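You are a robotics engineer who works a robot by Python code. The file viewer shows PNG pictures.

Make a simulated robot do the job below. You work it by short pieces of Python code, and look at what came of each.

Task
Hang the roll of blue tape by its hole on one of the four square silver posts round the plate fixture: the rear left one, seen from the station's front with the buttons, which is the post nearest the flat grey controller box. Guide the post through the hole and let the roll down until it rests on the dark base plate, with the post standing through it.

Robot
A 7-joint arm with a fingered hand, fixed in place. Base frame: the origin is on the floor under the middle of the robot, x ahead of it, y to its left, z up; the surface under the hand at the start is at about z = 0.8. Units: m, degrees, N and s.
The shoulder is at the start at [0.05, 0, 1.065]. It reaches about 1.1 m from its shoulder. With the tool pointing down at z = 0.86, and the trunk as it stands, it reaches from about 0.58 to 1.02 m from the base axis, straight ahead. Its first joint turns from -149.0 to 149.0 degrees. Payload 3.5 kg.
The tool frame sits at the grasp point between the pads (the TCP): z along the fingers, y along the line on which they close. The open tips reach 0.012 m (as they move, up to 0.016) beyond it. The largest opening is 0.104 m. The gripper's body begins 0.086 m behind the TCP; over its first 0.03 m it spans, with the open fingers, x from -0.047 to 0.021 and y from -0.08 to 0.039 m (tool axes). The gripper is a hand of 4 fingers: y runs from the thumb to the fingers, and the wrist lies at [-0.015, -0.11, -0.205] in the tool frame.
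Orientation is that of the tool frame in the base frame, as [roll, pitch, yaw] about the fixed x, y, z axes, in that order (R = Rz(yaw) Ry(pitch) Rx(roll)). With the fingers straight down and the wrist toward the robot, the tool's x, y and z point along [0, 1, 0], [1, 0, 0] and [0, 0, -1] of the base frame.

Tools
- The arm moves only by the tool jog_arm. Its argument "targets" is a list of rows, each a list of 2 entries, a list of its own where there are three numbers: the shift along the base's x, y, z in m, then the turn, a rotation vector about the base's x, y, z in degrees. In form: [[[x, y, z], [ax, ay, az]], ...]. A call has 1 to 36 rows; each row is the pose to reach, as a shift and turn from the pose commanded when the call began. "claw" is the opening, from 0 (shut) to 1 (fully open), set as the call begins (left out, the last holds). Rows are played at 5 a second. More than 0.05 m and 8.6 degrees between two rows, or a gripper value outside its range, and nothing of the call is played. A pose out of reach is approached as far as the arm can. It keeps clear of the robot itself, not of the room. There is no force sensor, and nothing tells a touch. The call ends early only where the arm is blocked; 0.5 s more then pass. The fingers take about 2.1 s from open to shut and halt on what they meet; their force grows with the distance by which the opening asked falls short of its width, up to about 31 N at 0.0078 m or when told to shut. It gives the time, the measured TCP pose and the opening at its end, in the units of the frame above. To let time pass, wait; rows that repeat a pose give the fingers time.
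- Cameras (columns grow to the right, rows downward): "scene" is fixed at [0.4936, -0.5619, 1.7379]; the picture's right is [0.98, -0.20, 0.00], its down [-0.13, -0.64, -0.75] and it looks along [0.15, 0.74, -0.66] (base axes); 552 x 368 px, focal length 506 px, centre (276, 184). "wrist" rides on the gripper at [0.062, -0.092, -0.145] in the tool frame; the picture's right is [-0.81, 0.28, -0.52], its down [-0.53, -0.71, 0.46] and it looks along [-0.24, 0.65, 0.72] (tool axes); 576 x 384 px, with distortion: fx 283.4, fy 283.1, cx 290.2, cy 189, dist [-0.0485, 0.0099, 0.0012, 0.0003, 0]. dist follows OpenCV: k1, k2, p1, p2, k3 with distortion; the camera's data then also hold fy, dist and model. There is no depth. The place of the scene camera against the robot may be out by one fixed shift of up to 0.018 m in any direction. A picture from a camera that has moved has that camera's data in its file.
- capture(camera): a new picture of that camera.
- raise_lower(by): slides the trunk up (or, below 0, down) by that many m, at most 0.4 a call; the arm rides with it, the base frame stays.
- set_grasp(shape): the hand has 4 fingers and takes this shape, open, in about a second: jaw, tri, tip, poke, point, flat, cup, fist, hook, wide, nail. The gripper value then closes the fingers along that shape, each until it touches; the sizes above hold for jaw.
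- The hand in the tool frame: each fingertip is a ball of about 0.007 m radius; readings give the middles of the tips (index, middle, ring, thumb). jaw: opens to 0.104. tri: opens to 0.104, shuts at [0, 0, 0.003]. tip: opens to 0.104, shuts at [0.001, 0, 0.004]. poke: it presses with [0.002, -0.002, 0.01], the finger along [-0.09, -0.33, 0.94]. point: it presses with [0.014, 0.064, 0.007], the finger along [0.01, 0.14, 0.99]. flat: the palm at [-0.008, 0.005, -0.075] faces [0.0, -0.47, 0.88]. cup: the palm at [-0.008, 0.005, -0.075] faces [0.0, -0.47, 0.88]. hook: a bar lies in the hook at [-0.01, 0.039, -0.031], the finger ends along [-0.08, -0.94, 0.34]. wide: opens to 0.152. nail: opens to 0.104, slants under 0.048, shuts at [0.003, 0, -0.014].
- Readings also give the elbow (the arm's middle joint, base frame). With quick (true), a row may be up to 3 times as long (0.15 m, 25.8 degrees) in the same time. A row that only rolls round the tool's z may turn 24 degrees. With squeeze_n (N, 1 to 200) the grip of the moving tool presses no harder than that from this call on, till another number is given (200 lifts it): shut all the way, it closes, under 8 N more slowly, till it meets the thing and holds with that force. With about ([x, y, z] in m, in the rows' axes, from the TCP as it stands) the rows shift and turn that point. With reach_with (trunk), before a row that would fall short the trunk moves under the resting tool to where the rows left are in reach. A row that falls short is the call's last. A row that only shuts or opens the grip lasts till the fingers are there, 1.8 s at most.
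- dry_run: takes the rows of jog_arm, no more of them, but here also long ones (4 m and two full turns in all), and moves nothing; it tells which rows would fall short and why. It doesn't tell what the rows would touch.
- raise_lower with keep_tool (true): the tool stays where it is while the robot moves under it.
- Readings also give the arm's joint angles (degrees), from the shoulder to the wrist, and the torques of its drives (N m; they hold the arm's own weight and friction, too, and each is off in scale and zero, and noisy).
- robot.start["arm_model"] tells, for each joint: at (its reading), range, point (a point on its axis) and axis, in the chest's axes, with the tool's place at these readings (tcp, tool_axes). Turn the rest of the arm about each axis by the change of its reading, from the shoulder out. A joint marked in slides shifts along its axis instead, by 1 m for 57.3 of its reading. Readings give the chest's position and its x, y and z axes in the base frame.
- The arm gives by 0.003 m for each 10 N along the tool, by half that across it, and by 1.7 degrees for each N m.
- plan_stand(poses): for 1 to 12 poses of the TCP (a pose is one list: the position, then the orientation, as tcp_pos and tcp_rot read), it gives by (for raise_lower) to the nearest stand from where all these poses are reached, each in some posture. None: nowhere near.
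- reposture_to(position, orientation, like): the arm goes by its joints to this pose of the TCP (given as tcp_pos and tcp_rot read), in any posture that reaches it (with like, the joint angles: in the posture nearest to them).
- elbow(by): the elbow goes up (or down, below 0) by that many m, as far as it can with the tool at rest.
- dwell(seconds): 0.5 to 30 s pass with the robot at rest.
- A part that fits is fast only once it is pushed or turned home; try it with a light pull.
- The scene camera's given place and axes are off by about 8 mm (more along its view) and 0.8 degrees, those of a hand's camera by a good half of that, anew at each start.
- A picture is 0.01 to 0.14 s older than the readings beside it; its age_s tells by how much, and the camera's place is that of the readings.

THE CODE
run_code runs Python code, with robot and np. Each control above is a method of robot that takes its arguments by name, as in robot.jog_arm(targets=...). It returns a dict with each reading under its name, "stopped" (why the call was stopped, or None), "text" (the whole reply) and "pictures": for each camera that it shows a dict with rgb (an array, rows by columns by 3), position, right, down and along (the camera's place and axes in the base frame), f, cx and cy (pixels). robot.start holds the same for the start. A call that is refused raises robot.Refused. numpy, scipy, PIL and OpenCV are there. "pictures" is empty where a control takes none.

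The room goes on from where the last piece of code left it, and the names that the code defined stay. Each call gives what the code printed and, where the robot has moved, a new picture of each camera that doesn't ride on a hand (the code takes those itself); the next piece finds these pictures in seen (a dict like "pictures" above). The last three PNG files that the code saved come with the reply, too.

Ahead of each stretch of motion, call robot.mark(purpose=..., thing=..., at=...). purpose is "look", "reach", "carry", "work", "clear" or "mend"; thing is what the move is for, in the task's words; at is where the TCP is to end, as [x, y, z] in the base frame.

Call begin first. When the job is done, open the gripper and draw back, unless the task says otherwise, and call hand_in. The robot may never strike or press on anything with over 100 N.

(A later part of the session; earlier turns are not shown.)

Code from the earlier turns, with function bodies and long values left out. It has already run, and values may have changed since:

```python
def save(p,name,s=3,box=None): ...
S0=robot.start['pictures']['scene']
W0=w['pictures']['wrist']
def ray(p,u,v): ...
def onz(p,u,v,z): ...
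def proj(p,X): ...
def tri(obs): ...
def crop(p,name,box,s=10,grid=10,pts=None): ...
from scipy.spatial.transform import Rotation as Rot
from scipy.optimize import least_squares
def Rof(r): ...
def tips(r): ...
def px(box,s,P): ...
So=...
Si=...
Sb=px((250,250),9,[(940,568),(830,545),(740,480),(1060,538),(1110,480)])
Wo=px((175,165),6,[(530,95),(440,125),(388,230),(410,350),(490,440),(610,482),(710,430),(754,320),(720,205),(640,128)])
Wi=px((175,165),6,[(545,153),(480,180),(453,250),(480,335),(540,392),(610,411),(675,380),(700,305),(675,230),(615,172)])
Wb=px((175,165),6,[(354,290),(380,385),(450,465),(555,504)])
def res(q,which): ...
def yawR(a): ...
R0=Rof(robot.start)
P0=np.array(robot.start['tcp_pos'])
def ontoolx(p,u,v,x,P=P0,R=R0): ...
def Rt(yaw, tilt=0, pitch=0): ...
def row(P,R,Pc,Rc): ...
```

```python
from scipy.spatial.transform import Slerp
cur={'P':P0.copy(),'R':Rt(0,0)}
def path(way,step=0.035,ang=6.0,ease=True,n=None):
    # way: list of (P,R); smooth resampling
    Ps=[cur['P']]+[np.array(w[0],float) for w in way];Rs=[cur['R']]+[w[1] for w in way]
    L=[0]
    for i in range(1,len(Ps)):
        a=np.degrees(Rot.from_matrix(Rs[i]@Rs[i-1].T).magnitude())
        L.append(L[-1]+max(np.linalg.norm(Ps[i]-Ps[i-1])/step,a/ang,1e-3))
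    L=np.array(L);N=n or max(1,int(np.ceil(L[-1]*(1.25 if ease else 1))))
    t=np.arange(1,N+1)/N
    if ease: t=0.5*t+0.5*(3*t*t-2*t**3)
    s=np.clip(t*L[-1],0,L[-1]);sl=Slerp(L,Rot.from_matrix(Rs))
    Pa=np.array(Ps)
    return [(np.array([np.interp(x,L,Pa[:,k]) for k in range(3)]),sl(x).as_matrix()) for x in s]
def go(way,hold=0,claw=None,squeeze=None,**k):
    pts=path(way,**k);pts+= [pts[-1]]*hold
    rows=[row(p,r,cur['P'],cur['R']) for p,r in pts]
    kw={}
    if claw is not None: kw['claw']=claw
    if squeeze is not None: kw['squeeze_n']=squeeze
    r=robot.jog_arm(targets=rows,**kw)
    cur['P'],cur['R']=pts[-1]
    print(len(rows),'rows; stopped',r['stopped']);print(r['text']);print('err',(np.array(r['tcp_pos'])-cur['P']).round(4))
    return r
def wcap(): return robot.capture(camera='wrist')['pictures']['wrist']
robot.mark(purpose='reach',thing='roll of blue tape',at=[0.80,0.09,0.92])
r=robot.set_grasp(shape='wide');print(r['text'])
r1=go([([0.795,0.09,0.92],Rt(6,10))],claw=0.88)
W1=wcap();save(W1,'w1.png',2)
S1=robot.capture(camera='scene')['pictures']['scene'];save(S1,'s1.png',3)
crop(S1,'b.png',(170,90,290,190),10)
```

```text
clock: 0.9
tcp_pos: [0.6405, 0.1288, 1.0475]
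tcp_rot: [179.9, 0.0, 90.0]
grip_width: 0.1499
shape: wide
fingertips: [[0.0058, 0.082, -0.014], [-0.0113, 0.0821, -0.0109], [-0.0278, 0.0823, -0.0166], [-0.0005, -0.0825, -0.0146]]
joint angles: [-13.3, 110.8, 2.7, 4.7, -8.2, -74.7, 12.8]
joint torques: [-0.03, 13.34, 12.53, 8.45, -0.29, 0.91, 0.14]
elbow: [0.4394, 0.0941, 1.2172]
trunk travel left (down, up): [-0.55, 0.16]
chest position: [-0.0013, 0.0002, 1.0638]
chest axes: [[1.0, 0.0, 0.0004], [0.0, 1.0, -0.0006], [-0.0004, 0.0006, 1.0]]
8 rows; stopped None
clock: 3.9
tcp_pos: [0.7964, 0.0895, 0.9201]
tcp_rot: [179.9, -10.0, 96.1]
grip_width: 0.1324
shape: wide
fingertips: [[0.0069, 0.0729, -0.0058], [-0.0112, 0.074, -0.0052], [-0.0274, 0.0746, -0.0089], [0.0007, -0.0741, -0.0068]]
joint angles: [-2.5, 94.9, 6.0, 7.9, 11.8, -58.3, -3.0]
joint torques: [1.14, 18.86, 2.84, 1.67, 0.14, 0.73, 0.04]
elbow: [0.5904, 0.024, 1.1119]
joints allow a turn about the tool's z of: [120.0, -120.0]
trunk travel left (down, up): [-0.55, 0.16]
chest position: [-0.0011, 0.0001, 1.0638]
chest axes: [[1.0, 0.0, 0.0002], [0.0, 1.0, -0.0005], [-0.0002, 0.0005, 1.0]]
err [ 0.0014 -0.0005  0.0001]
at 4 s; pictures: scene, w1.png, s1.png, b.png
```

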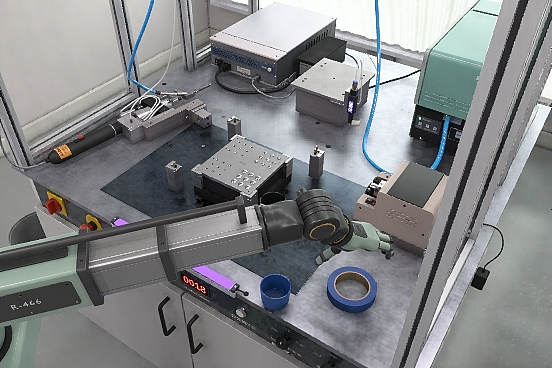

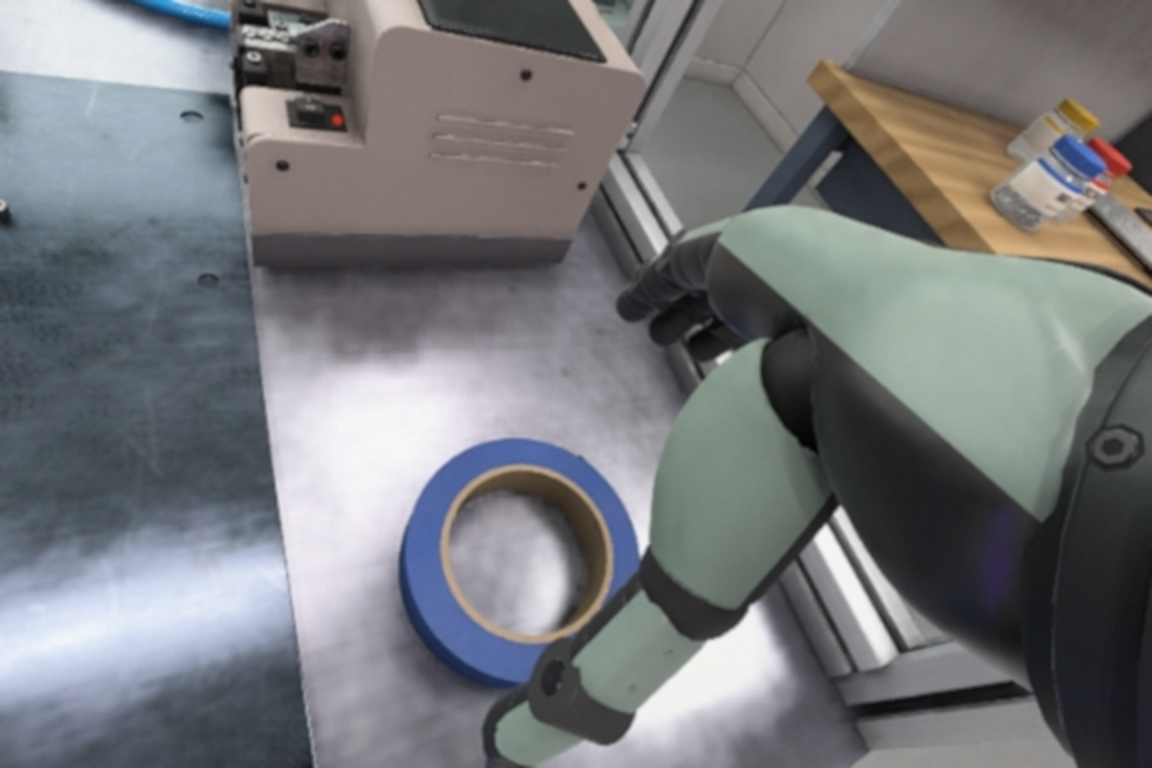

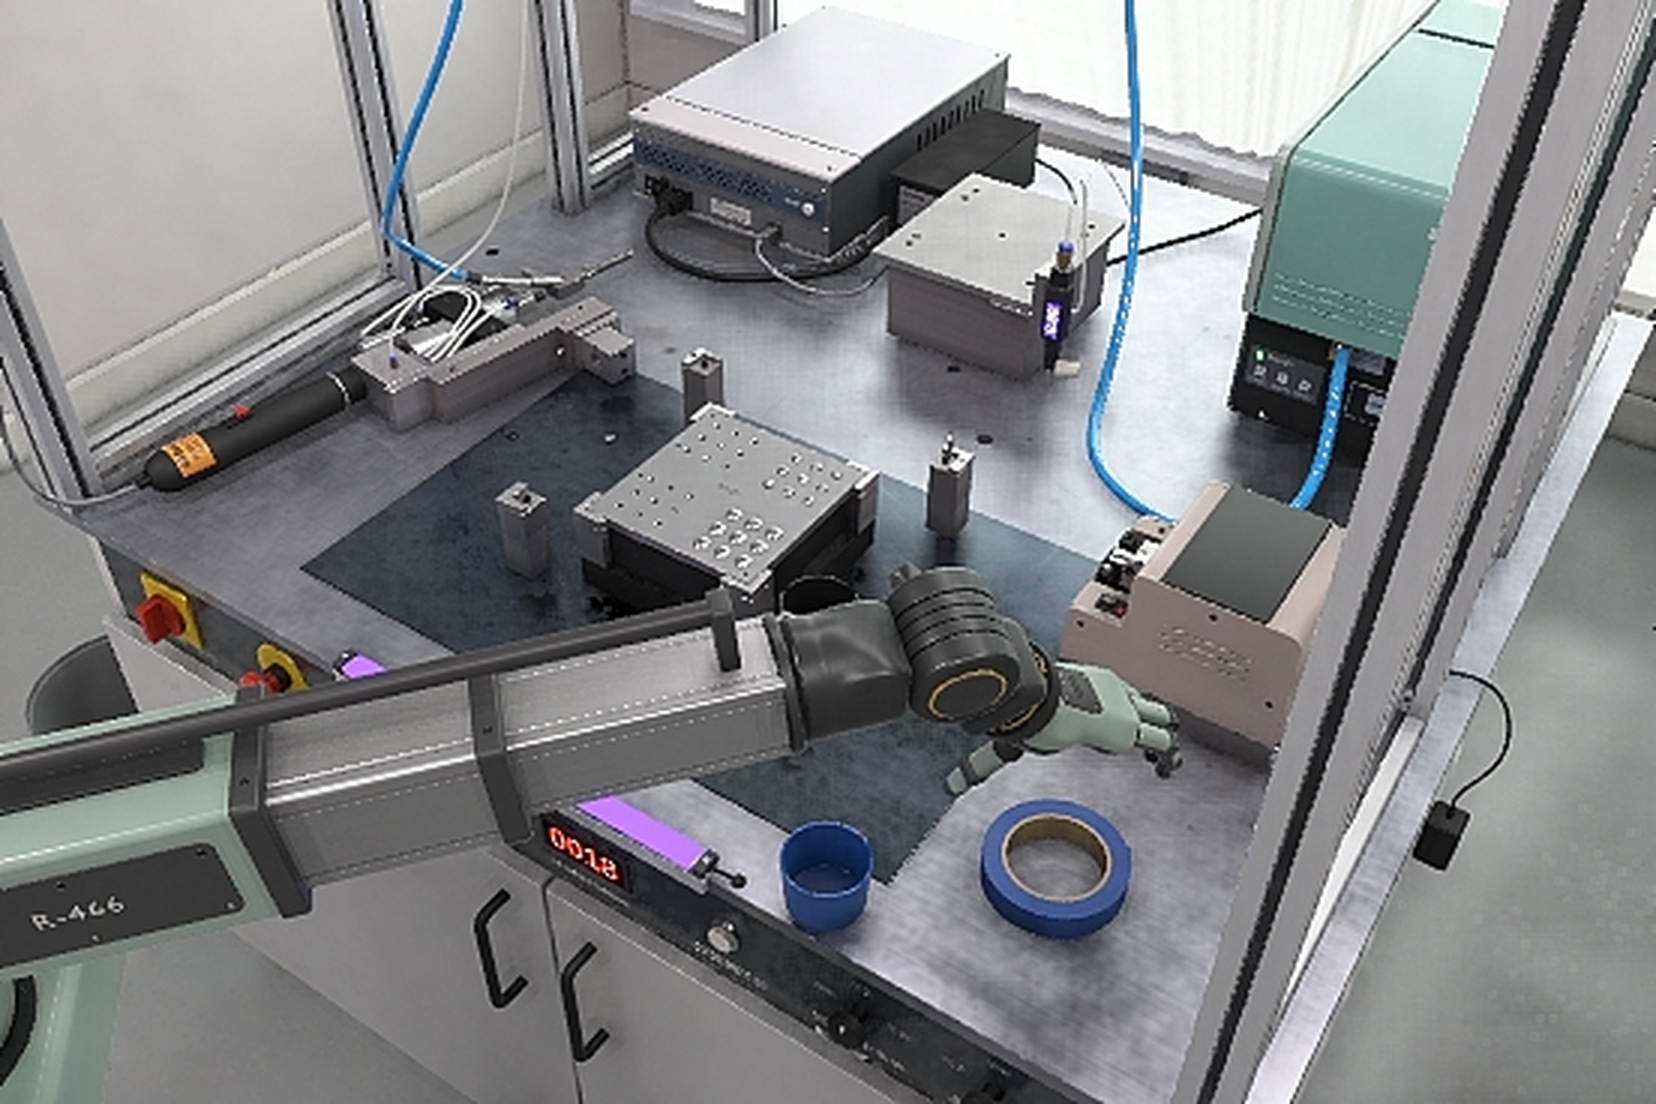

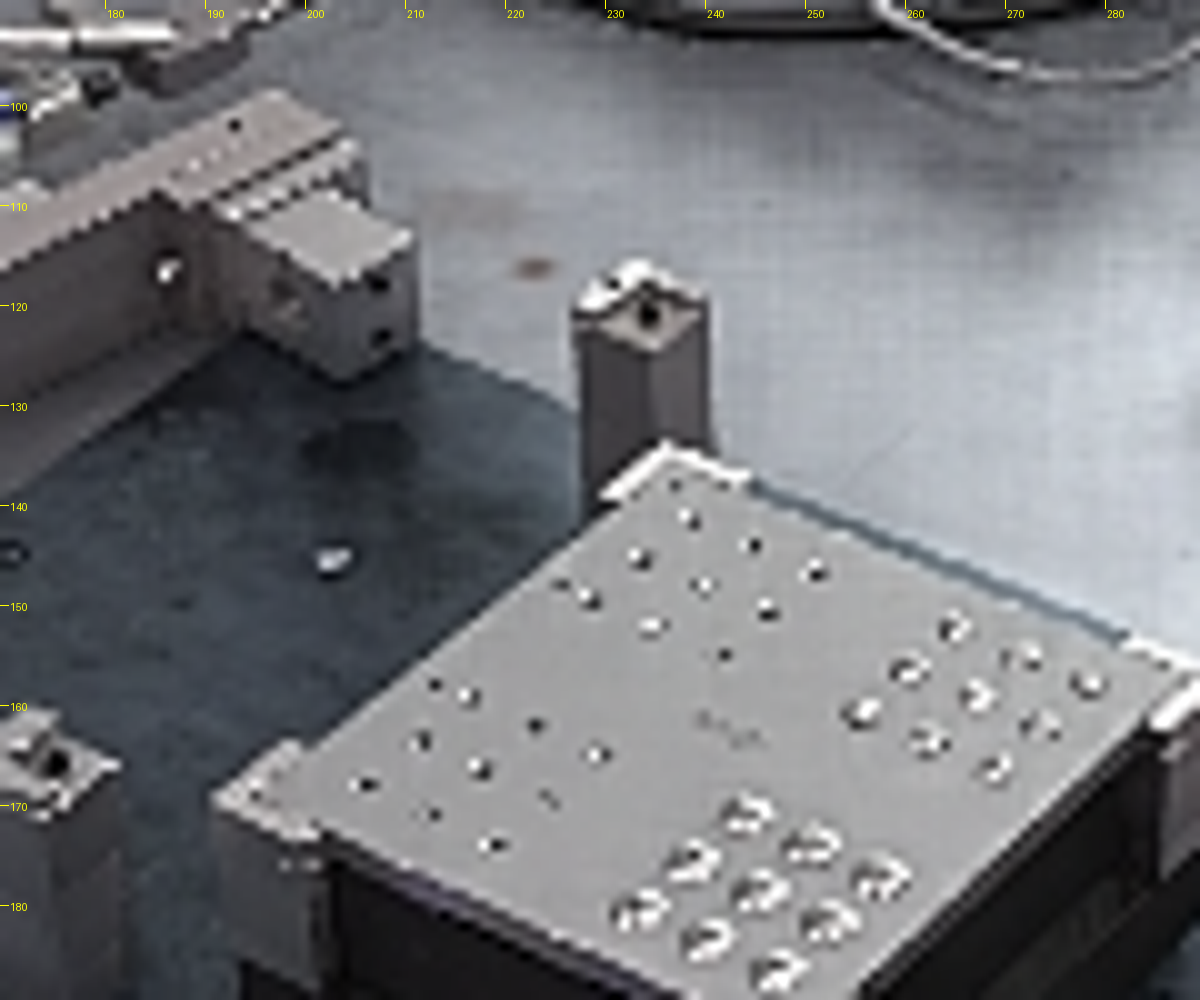

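```python
crop(W1,'a.png',(190,205,330,355),8)
crop(W1,'b.png',(80,10,330,150),5)
crop(W0,'c.png',(130,40,320,140),7)
```

```text
at 4 s; pictures: a.png, b.png, c.png
```

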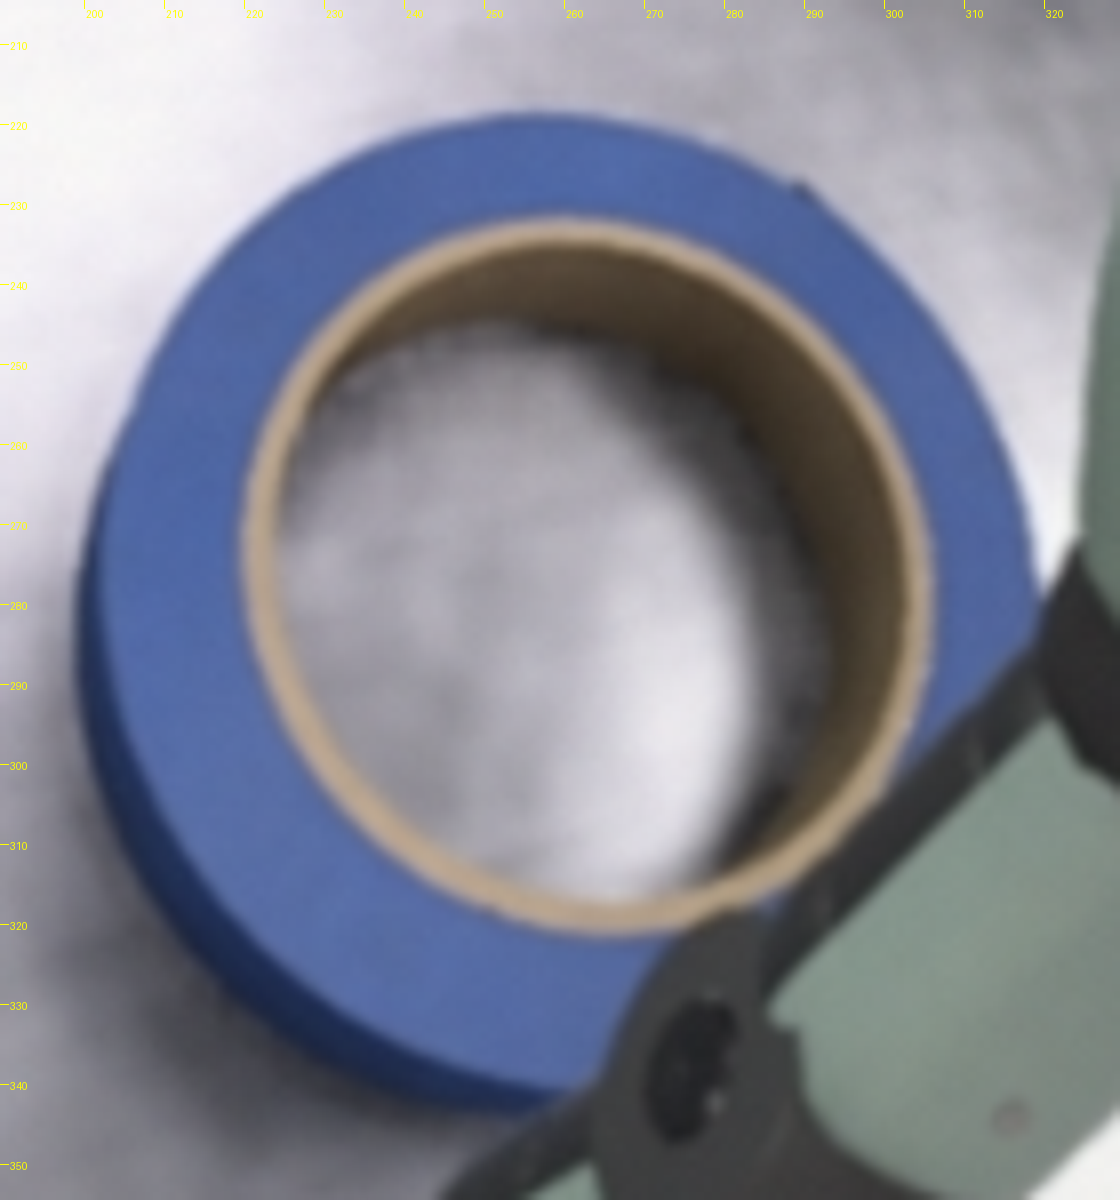

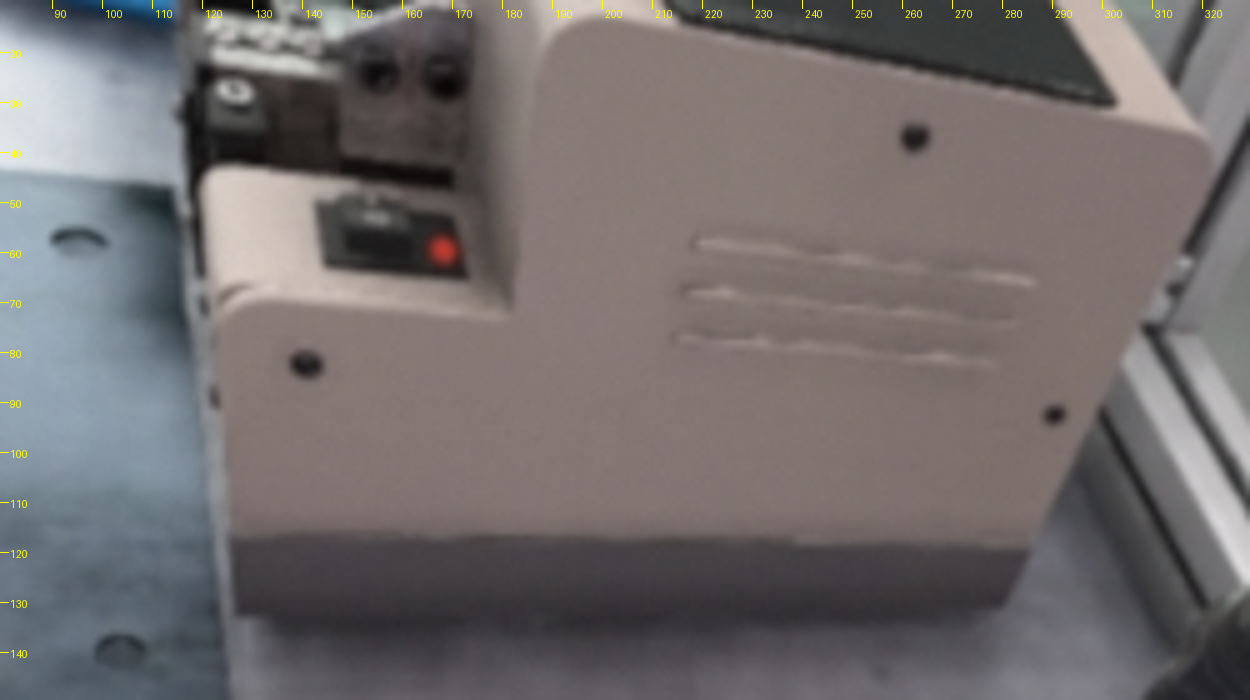

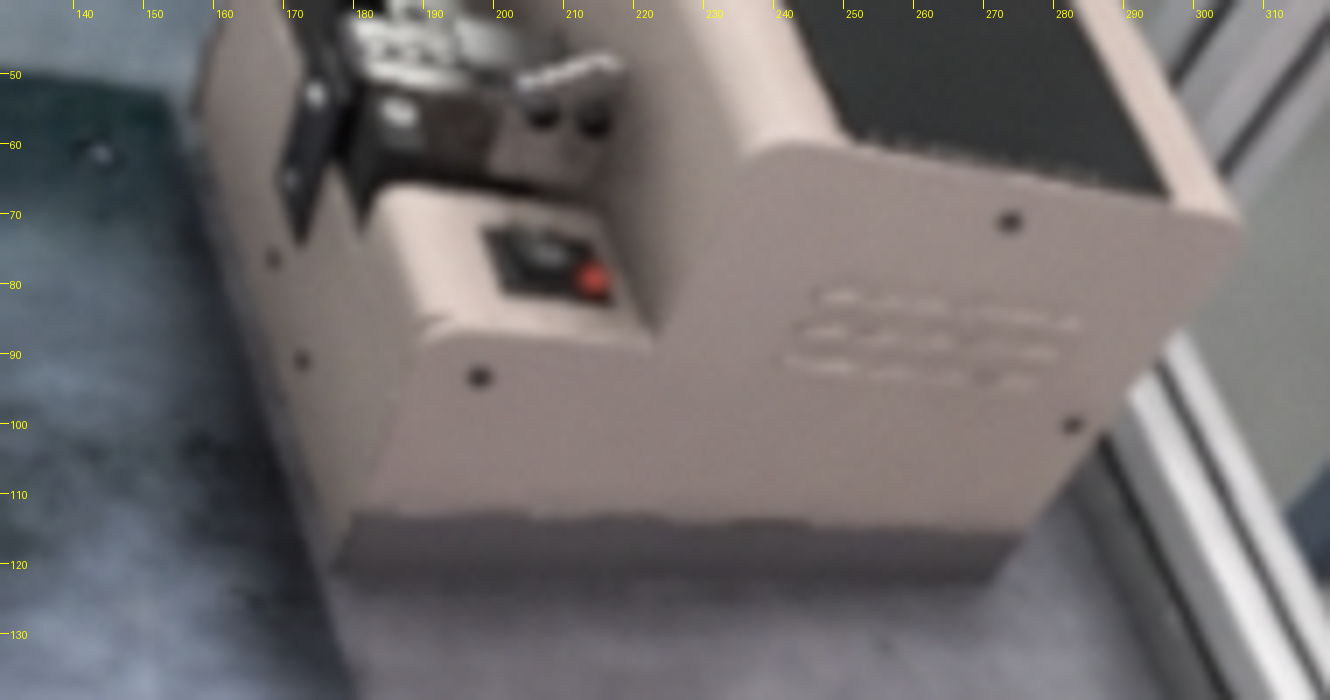

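```python
crop(S1,'a.png',(340,150,460,270),9)
allp=proj(W1,tips(r1));print(allp);crop(W1,'b.png',(230,120,390,384),4,10,allp)
allp=proj(S1,tips(r1));print(allp);crop(S1,'c.png',(305,215,405,275),12,10,allp)
W1o=px((190,205),8,[(540,113),(400,137),(250,225),(140,395),(100,570),(130,760),(220,930),(370,1045),(520,1087),(680,133),(900,280),(1000,430),(1036,570)])
W1i=px((190,205),8,[(560,240),(440,270),(330,385),(276,540),(305,680),(400,820),(520,890),(620,903),(750,865),(860,765),(905,600),(870,440),(780,320),(670,256)])
W1b=px((190,205),8,[(76,640),(105,800),(200,960),(340,1070),(480,1110)])
f=least_squares(res,[.8,.09,.83,.056,.038,.025],args=([(W1,W1o,W1i,W1b),(W0,Wo,Wi,Wb)],));print(f.x,np.std(f.fun))
```

```text
[[316.73090111 157.29981121]
 [334.47315124 169.54324964]
 [353.04812557 177.80774851]
 [259.38091419 373.03015924]]
[[385.93002679 247.32381429]
 [389.98692122 254.38364947]
 [393.9841897  259.81190516]
 [322.85645975 265.76781538]]
[0.81318803 0.08634428 0.82180995 0.05693287 0.03838258 0.02265407] 0.0011979524863124712
at 4 s; pictures: a.png, b.png, c.png
```

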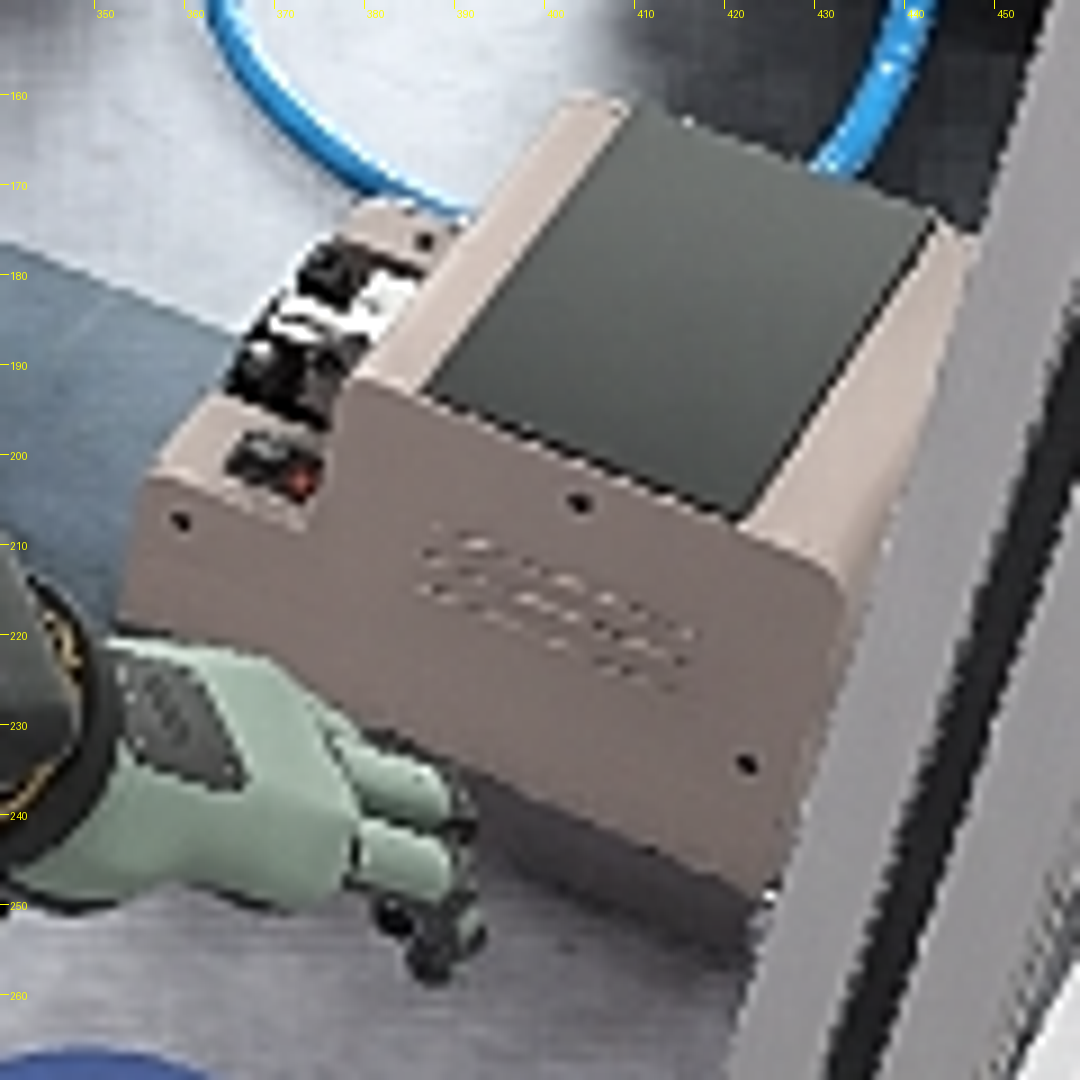

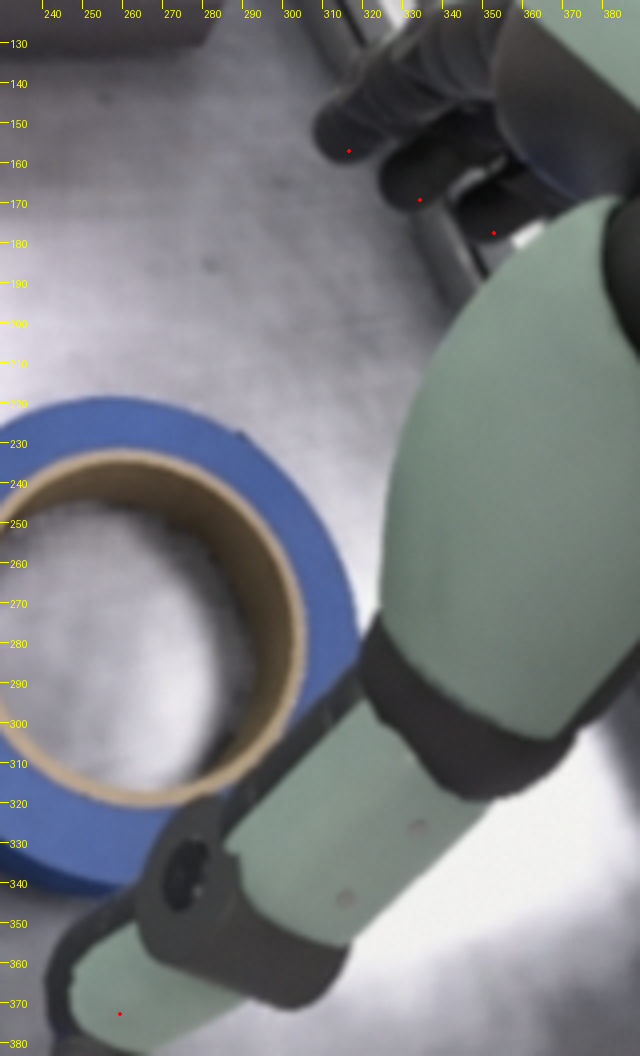

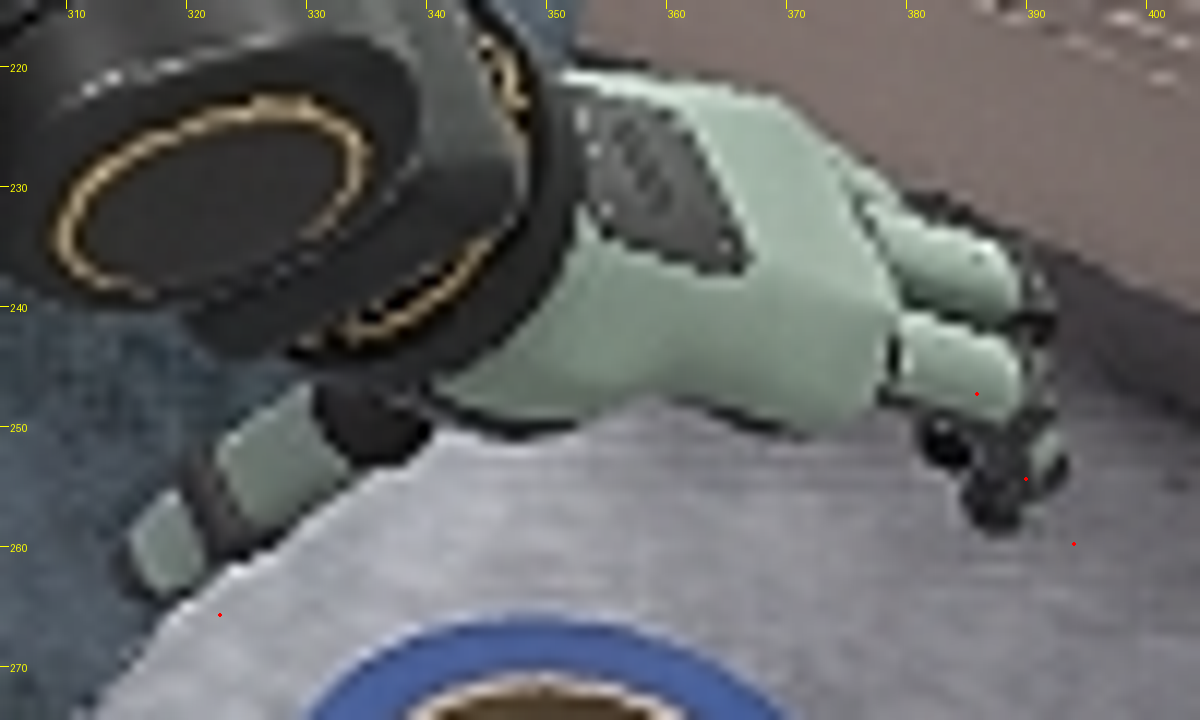

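```python
def corr(p,c):
    q=dict(p);A=np.c_[p['right'],p['down'],p['along']]
    q['position']=np.array(p['position'])+A@c[:3]
    A=A@Rot.from_rotvec(c[3:6]).as_matrix();q['right'],q['down'],q['along']=A.T
    q['cx']=p['cx']-.5 if 'dist' not in p else p['cx'];q['cy']=p['cy']-.5 if 'dist' not in p else p['cy']
    return q
CAM={'S':S1,'W0':W0,'W1':W1}
a=lambda x,y:px((340,150),9,[(x,y)])[0]
b=lambda x,y:px((80,10),5,[(x,y)])[0]
c=lambda x,y:px((130,40),7,[(x,y)])[0]
FE={'sc1':{'S':a(181,521),'W1':b(306,364),'W0':c(480,377)},
'sc2':{'S':a(580,502),'W1':b(915,137),'W0':c(1009,221)},
'sc3':{'S':a(747,764),'W1':b(1054,414),'W0':c(1073,425)},
'red':{'S':a(302,482),'W1':b(443,249),'W0':c(593,279)},
'wht':{'S':a(260,349),'W1':b(234,92),'W0':c(399,112)},
'blk':{'S':a(742,519),'W1':b(1117,105),'W0':c(1173,202)},
'hole':{'W1':b(79,243),'W0':c(96,155)},
'spot':{'W1':b(880,670),'W0':c(885,643),'S':a(568,945)},
'nut1':{'S':(321.5,199),'W0':(96,97.6)},
'nut2':{'S':(300.7,223.8),'W0':(112.7,166)},
'FRs':{'S':(261.5,206.3),'W0':(37.5,193.3)},
'cup':{'S':(275,285.7),'W0':(223,313)},
}
KN=[('S',tips(r1)[2],(387.3,256.2),1),('S',tips(r1)[1],(383.3,251.3),1),('S',tips(r1)[3],(317.3,261.5),1.5),
('S',tips(robot.start)[3],(246.3,215),1.5),('S',tips(robot.start)[2],(308.5,215),1.5),
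('W1',tips(r1)[0],(315.5,152.5),3),('W1',tips(r1)[1],(332,164),3),('W1',tips(r1)[2],(351,172),3),('W1',tips(r1)[3],(254,372),5)]
CI=[('S',So,Si,Sb),('W0',Wo,Wi,Wb),('W1',W1o,W1i,W1b)]
def solve(CAM,FE,KN,CI,extra=None,x0e=[]):
    names=list(FE)
    X0=[tri([(CAM[k],*uv) for k,uv in FE[n].items()])[0] for n in names]
    def cams(x): return {k:corr(p,x[:6] if k[0]=='S' else x[6:12]) for k,p in CAM.items()}
    def F(x):
        C=cams(x);o=[x[:3]/.009,x[3:6]/np.radians(.6),x[6:9]/.003,x[9:12]/np.radians(.35)]
        for i,n in enumerate(names):
            for k,uv in FE[n].items(): o.append((proj(C[k],x[18+3*i:21+3*i])[0]-uv)/(0.6 if n!='cup' else 1.5))
        for k,X,uv,s in KN: o.append((proj(C[k],X)[0]-uv)/s)
        for k,O,I,B in CI: o.append(res(x[12:18],[(C[k],O,I,B)])/(0.0015 if k!='W1' else 0.001))
        if extra: o.append(extra(C,x[18+3*len(names):]))
        return np.concatenate(o)
    f=least_squares(F,np.r_[np.zeros(12),.81,.087,.823,.056,.038,.024,np.ravel(X0),x0e],loss='soft_l1',x_scale=0.01)
    x=f.x;sd=np.sqrt(np.diag(np.linalg.pinv(f.jac.T@f.jac)))
    print('scene',x[:3].round(4),np.degrees(x[3:6]).round(2),'wrist',x[6:9].round(4),np.degrees(x[9:12]).round(2))
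    print('tape',x[12:18].round(4),sd[12:18].round(4),'rms',np.std(f.fun))
    for i,n in enumerate(names): print(n,x[18+3*i:21+3*i].round(4))
    return x,cams(x),sd
x,C,sd=solve(CAM,FE,KN,CI)
for n,p in dict(RL=(234,120.3),RR=(316,152.5),FL=(174,166),FR=(263,208)).items(): print(n,onz(C['S'],*p,.88).round(4))
for n,p in dict(fixRL=(236,134),fixRR=(292,157),fixFL=(191,169.5)).items(): print(n,onz(C['S'],*p,.88).round(4),onz(C['S'],*p,.87).round(4))
print('block',[onz(C['S'],*p,.80).round(3) for p in[(203.5,127.5),(211,123.5)]])
```

```text
scene [-0.0017  0.0038 -0.0225] [-0.06  0.45 -0.41] wrist [-0.001   0.0013  0.0015] [-0.5   0.7  -0.05]
tape [0.8099 0.0817 0.8244 0.0561 0.0379 0.024 ] [0.0013 0.0012 0.0018 0.0004 0.0003 0.0013] rms 0.5062238523993483
sc1 [0.889  0.2752 0.8718]
sc2 [0.9643 0.2005 0.9354]
sc3 [1.0056 0.1582 0.8727]
red [0.9193 0.2686 0.8879]
wht [0.9257 0.3218 0.8893]
blk [0.9935 0.1724 0.949 ]
hole [0.9557 0.3992 0.7974]
spot [0.9724 0.166  0.7987]
nut1 [0.8263 0.3909 0.8077]
nut2 [0.7456 0.3068 0.808 ]
FRs [0.6444 0.3151 0.8819]
cup [0.6332 0.0963 0.8467]
RL [0.6313 0.7071 0.88  ]
RR [0.8358 0.5044 0.88  ]
FL [0.4404 0.5184 0.88  ]
FR [0.6479 0.3107 0.88  ]
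fixRL [0.627  0.6349 0.88  ] [0.6286 0.6489 0.87  ]
fixRR [0.7646 0.497  0.88  ] [0.7678 0.5094 0.87  ]
fixFL [0.4845 0.4947 0.88  ] [0.4845 0.5071 0.87  ]
block [array([0.541, 0.803, 0.8  ]), array([0.567, 0.821, 0.8  ])]
at 4 s; pictures: none, as the robot has not moved
```

```python
G=np.array([0.8087,0.0872,0.817])
robot.mark(purpose='reach',thing='roll of blue tape',at=G.tolist())
r2=go([(G+[0,0,0.05],Rt(6,10)),(G,Rt(6,10))],step=0.022)
W2=wcap();S2=robot.capture(camera='scene')['pictures']['scene']
cw=x[6:12];cs=x[:6]
def circ(c,r,n=60,R=np.eye(3)): 
    t=np.linspace(0,2*np.pi,n,endpoint=False);return np.array(c)+np.c_[r*np.cos(t),r*np.sin(t),0*t]@R.T
pp=np.r_[circ(x[12:15],x[15]),circ(x[12:15],x[16]),tips(r2)]
crop(W2,'a.png',(150,110,420,384),4,20,proj(corr(W2,cw),pp))
crop(S2,'b.png',(290,230,410,330),10,10,proj(corr(S2,cs),tips(r2)))
print(tips(r2))
```

```text
6 rows; stopped None
clock: 5.6
tcp_pos: [0.8093, 0.0872, 0.8172]
tcp_rot: [179.9, -10.1, 96.1]
grip_width: 0.1324
shape: wide
fingertips: [[0.0064, 0.0729, -0.0065], [-0.0112, 0.074, -0.0052], [-0.0274, 0.0746, -0.0089], [0.0007, -0.0741, -0.0068]]
joint angles: [-2.2, 85.8, 6.4, 8.3, 13.5, -49.5, -5.9]
joint torques: [0.38, 18.51, -2.89, -2.21, 0.06, 0.88, 0.11]
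elbow: [0.6041, 0.0218, 1.0243]
joints allow a turn about the tool's z of: [130.0, -130.0]
trunk travel left (down, up): [-0.55, 0.16]
chest position: [-0.0011, 0.0001, 1.0638]
chest axes: [[1.0, 0.0, 0.0002], [0.0, 1.0, -0.0005], [-0.0002, 0.0005, 1.0]]
err [0.0006 0.     0.0002]
[[0.88122979 0.10005496 0.82484687]
 [0.8841429  0.0831693  0.82048245]
 [0.88649685 0.06672836 0.8212852 ]
 [0.73565895 0.07884664 0.82389004]]
at 6 s; pictures: scene, a.png, b.png
```

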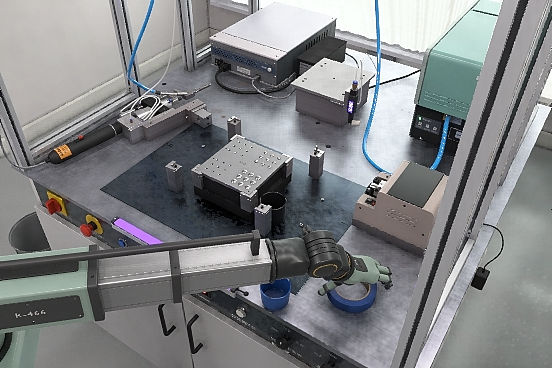

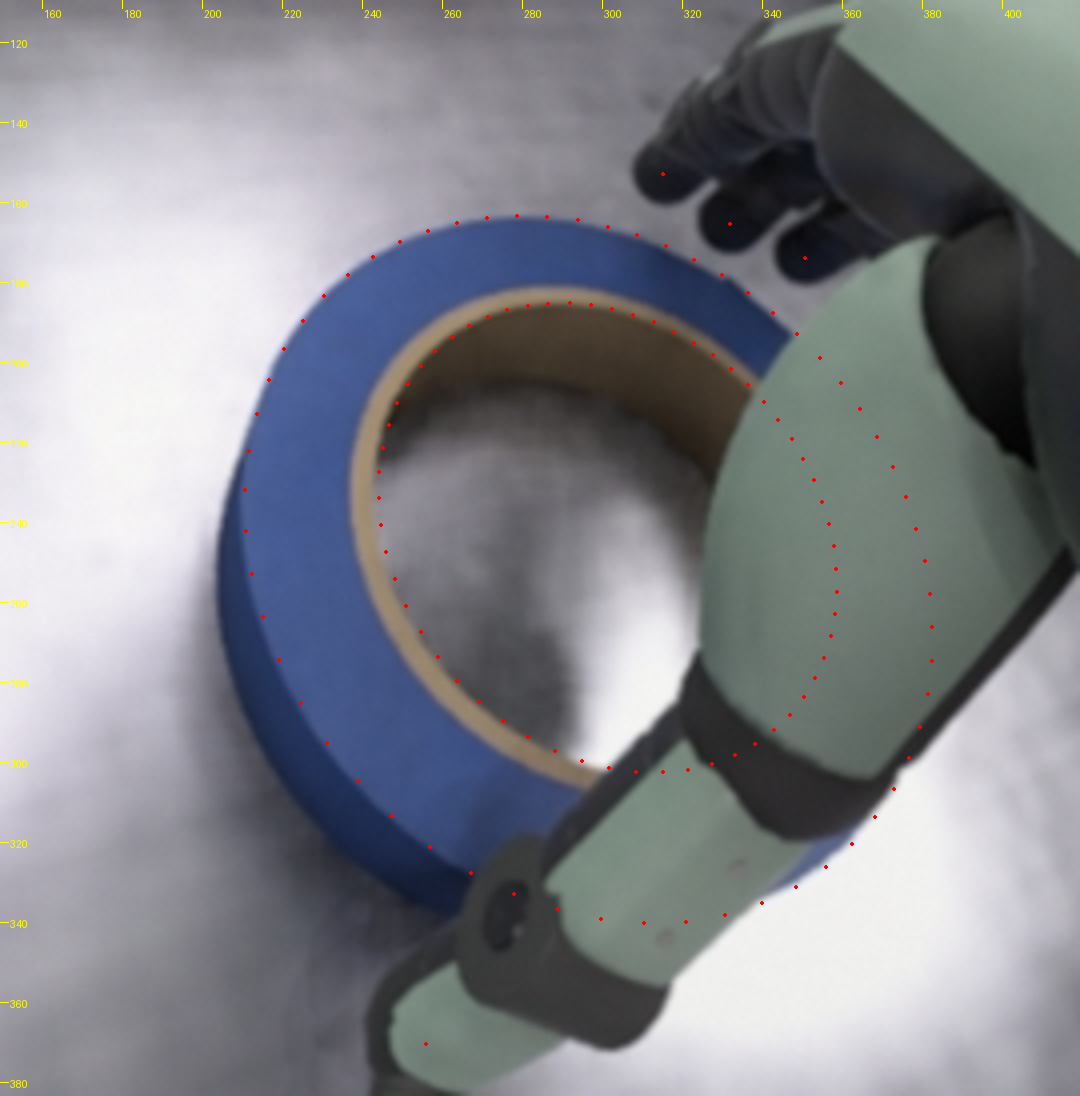

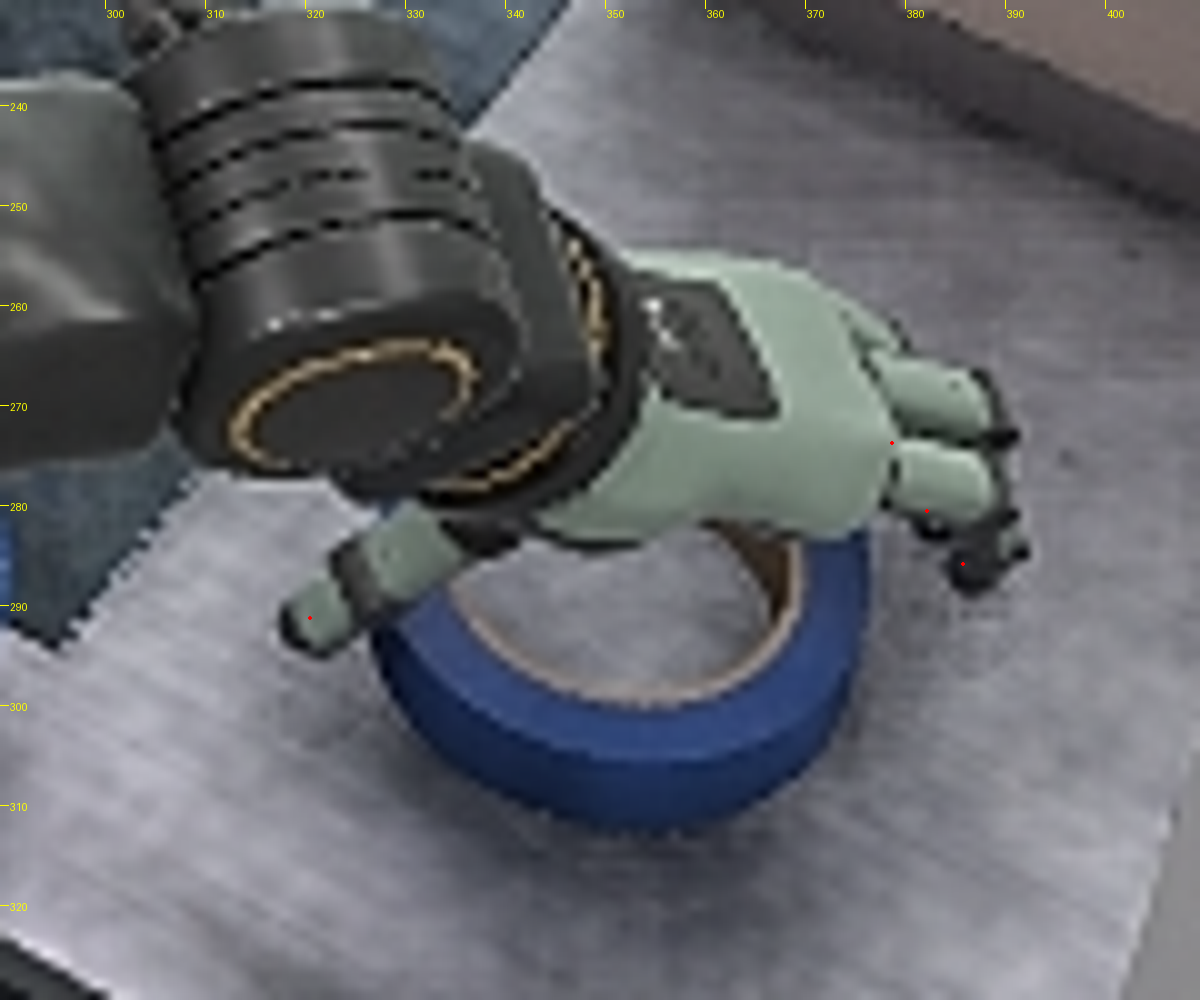

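```python
robot.mark(purpose='reach',thing='roll of blue tape',at=(G-[0,0,.0015]).tolist())
r3=go([(G-[0,0,.0015],Rt(6,10))],claw=0.0,squeeze=18,n=1,hold=3)
W3=wcap();S3=robot.capture(camera='scene')['pictures']['scene']
pp=np.r_[circ(x[12:15],x[15]),circ(x[12:15],x[16]),tips(r3)]
crop(W3,'a.png',(150,110,420,384),4,20,proj(corr(W3,cw),pp))
crop(S3,'b.png',(290,230,410,330),10,10,proj(corr(S3,cs),tips(r3)))
print(tips(r3))
```

```text
4 rows; stopped None
clock: 7.0
tcp_pos: [0.8094, 0.0869, 0.8149]
tcp_rot: [179.8, -10.0, 96.1]
grip_width: 0.1083
shape: wide
fingertips: [[0.0065, 0.0599, 0.0023], [-0.0108, 0.0575, 0.0039], [-0.0265, 0.0542, 0.0], [0.0007, -0.0666, -0.0018]]
joint angles: [-2.2, 85.7, 6.4, 8.3, 13.5, -49.4, -5.9]
joint torques: [1.0, 17.26, -3.19, -2.82, 0.08, 0.58, 0.02]
elbow: [0.6052, 0.0214, 1.0227]
joints allow a turn about the tool's z of: [130.0, -130.0]
trunk travel left (down, up): [-0.55, 0.16]
chest position: [-0.0012, 0.0001, 1.0638]
chest axes: [[1.0, 0.0, 0.0003], [0.0, 1.0, -0.0005], [-0.0003, 0.0005, 1.0]]
err [ 0.0007 -0.0003 -0.0006]
[[0.86824966 0.09999206 0.81396958]
 [0.86764958 0.08307462 0.80938154]
 [0.8660695  0.06667717 0.81048464]
 [0.74312692 0.080237   0.81656525]]
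at 7 s; pictures: scene, a.png, b.png
```

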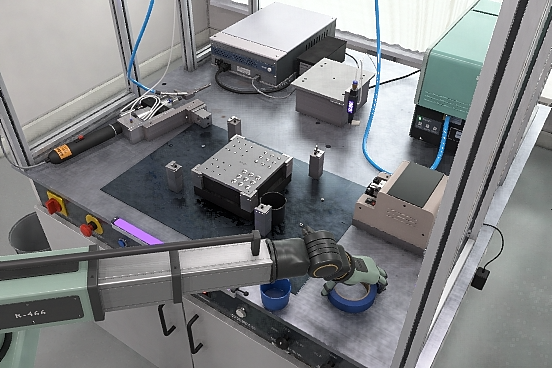

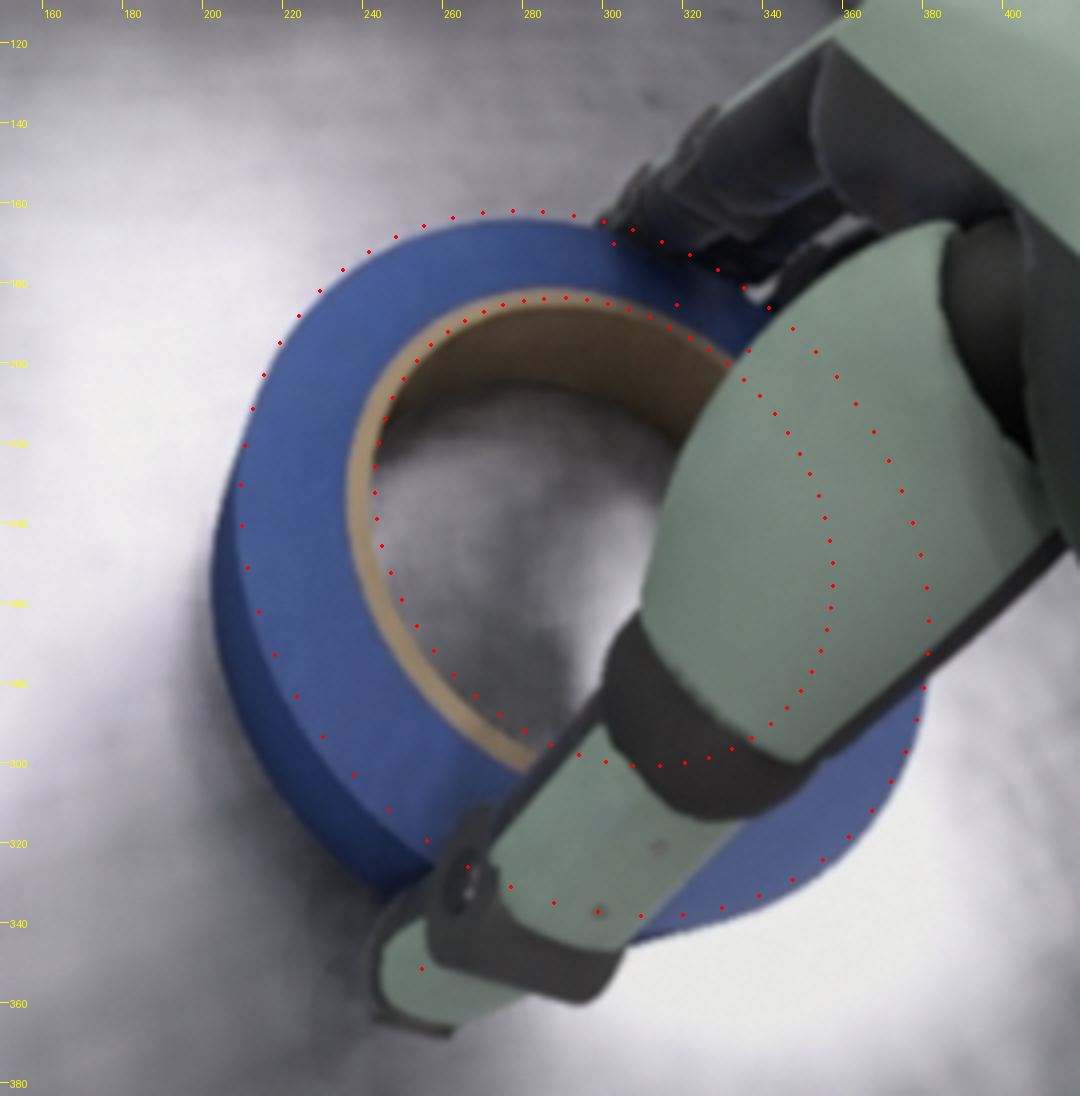

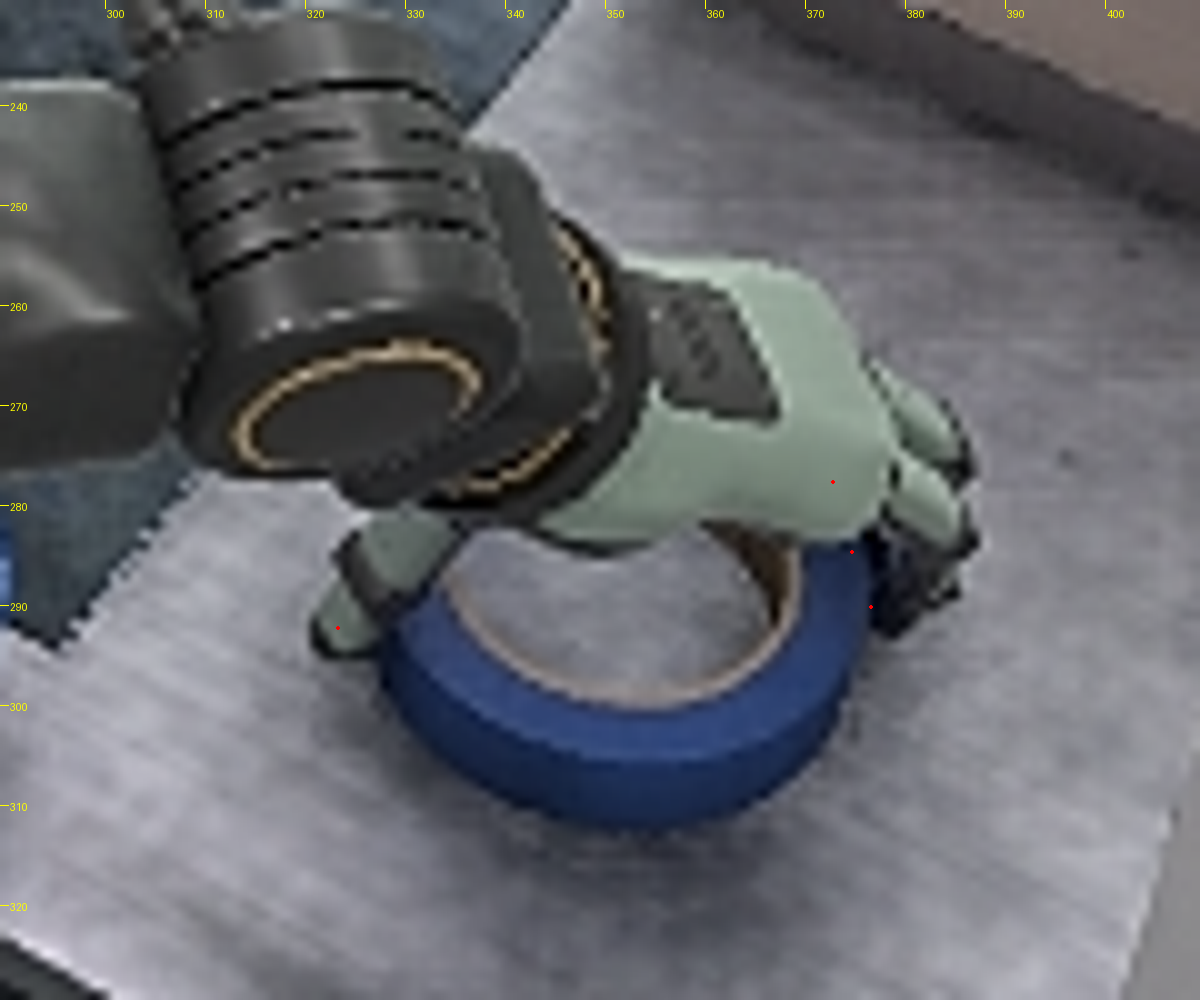

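```python
robot.mark(purpose='carry',thing='roll of blue tape',at=[0.80,0.125,0.925])
r4=go([([0.8087,0.089,0.86],Rt(6,10)),([0.80,0.125,0.925],Rt(9,10))],step=0.025)
W4=wcap();S4=robot.capture(camera='scene')['pictures']['scene']
def T(r): return np.array(r['tcp_pos']),Rof(r)
P3,R3=T(r3);P4,R4=T(r4)
ring3=np.r_[circ(x[12:15],x[15]),circ(x[12:15],x[16])]
ringT=(ring3-P3)@R3
crop(W4,'a.png',(150,110,420,384),4,20,proj(corr(W4,cw),ringT@R4.T+P4))
crop(S4,'b.png',(280,180,400,290),10,10,proj(corr(S4,cs),ringT@R4.T+P4))
```

```text
6 rows; stopped None
clock: 8.7
tcp_pos: [0.7999, 0.1248, 0.9257]
tcp_rot: [180.0, -9.7, 98.9]
grip_width: 0.0985
shape: wide
fingertips: [[0.0065, 0.0599, 0.0023], [-0.0111, 0.0579, 0.0047], [-0.0281, 0.053, 0.0002], [0.0002, -0.0631, -0.0005]]
joint angles: [-5.1, 95.3, 6.4, 8.2, 11.8, -58.8, -3.4]
joint torques: [0.71, 19.82, 3.72, 2.28, 0.26, 0.82, 0.07]
elbow: [0.5988, 0.0508, 1.1165]
joints allow a turn about the tool's z of: [120.0, -120.0]
trunk travel left (down, up): [-0.55, 0.16]
chest position: [-0.001, 0.0002, 1.0637]
chest axes: [[1.0, 0.0, 0.0001], [0.0, 1.0, -0.0005], [-0.0001, 0.0005, 1.0]]
err [-0.0001 -0.0002  0.0007]
at 9 s; pictures: scene, a.png, b.png
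```

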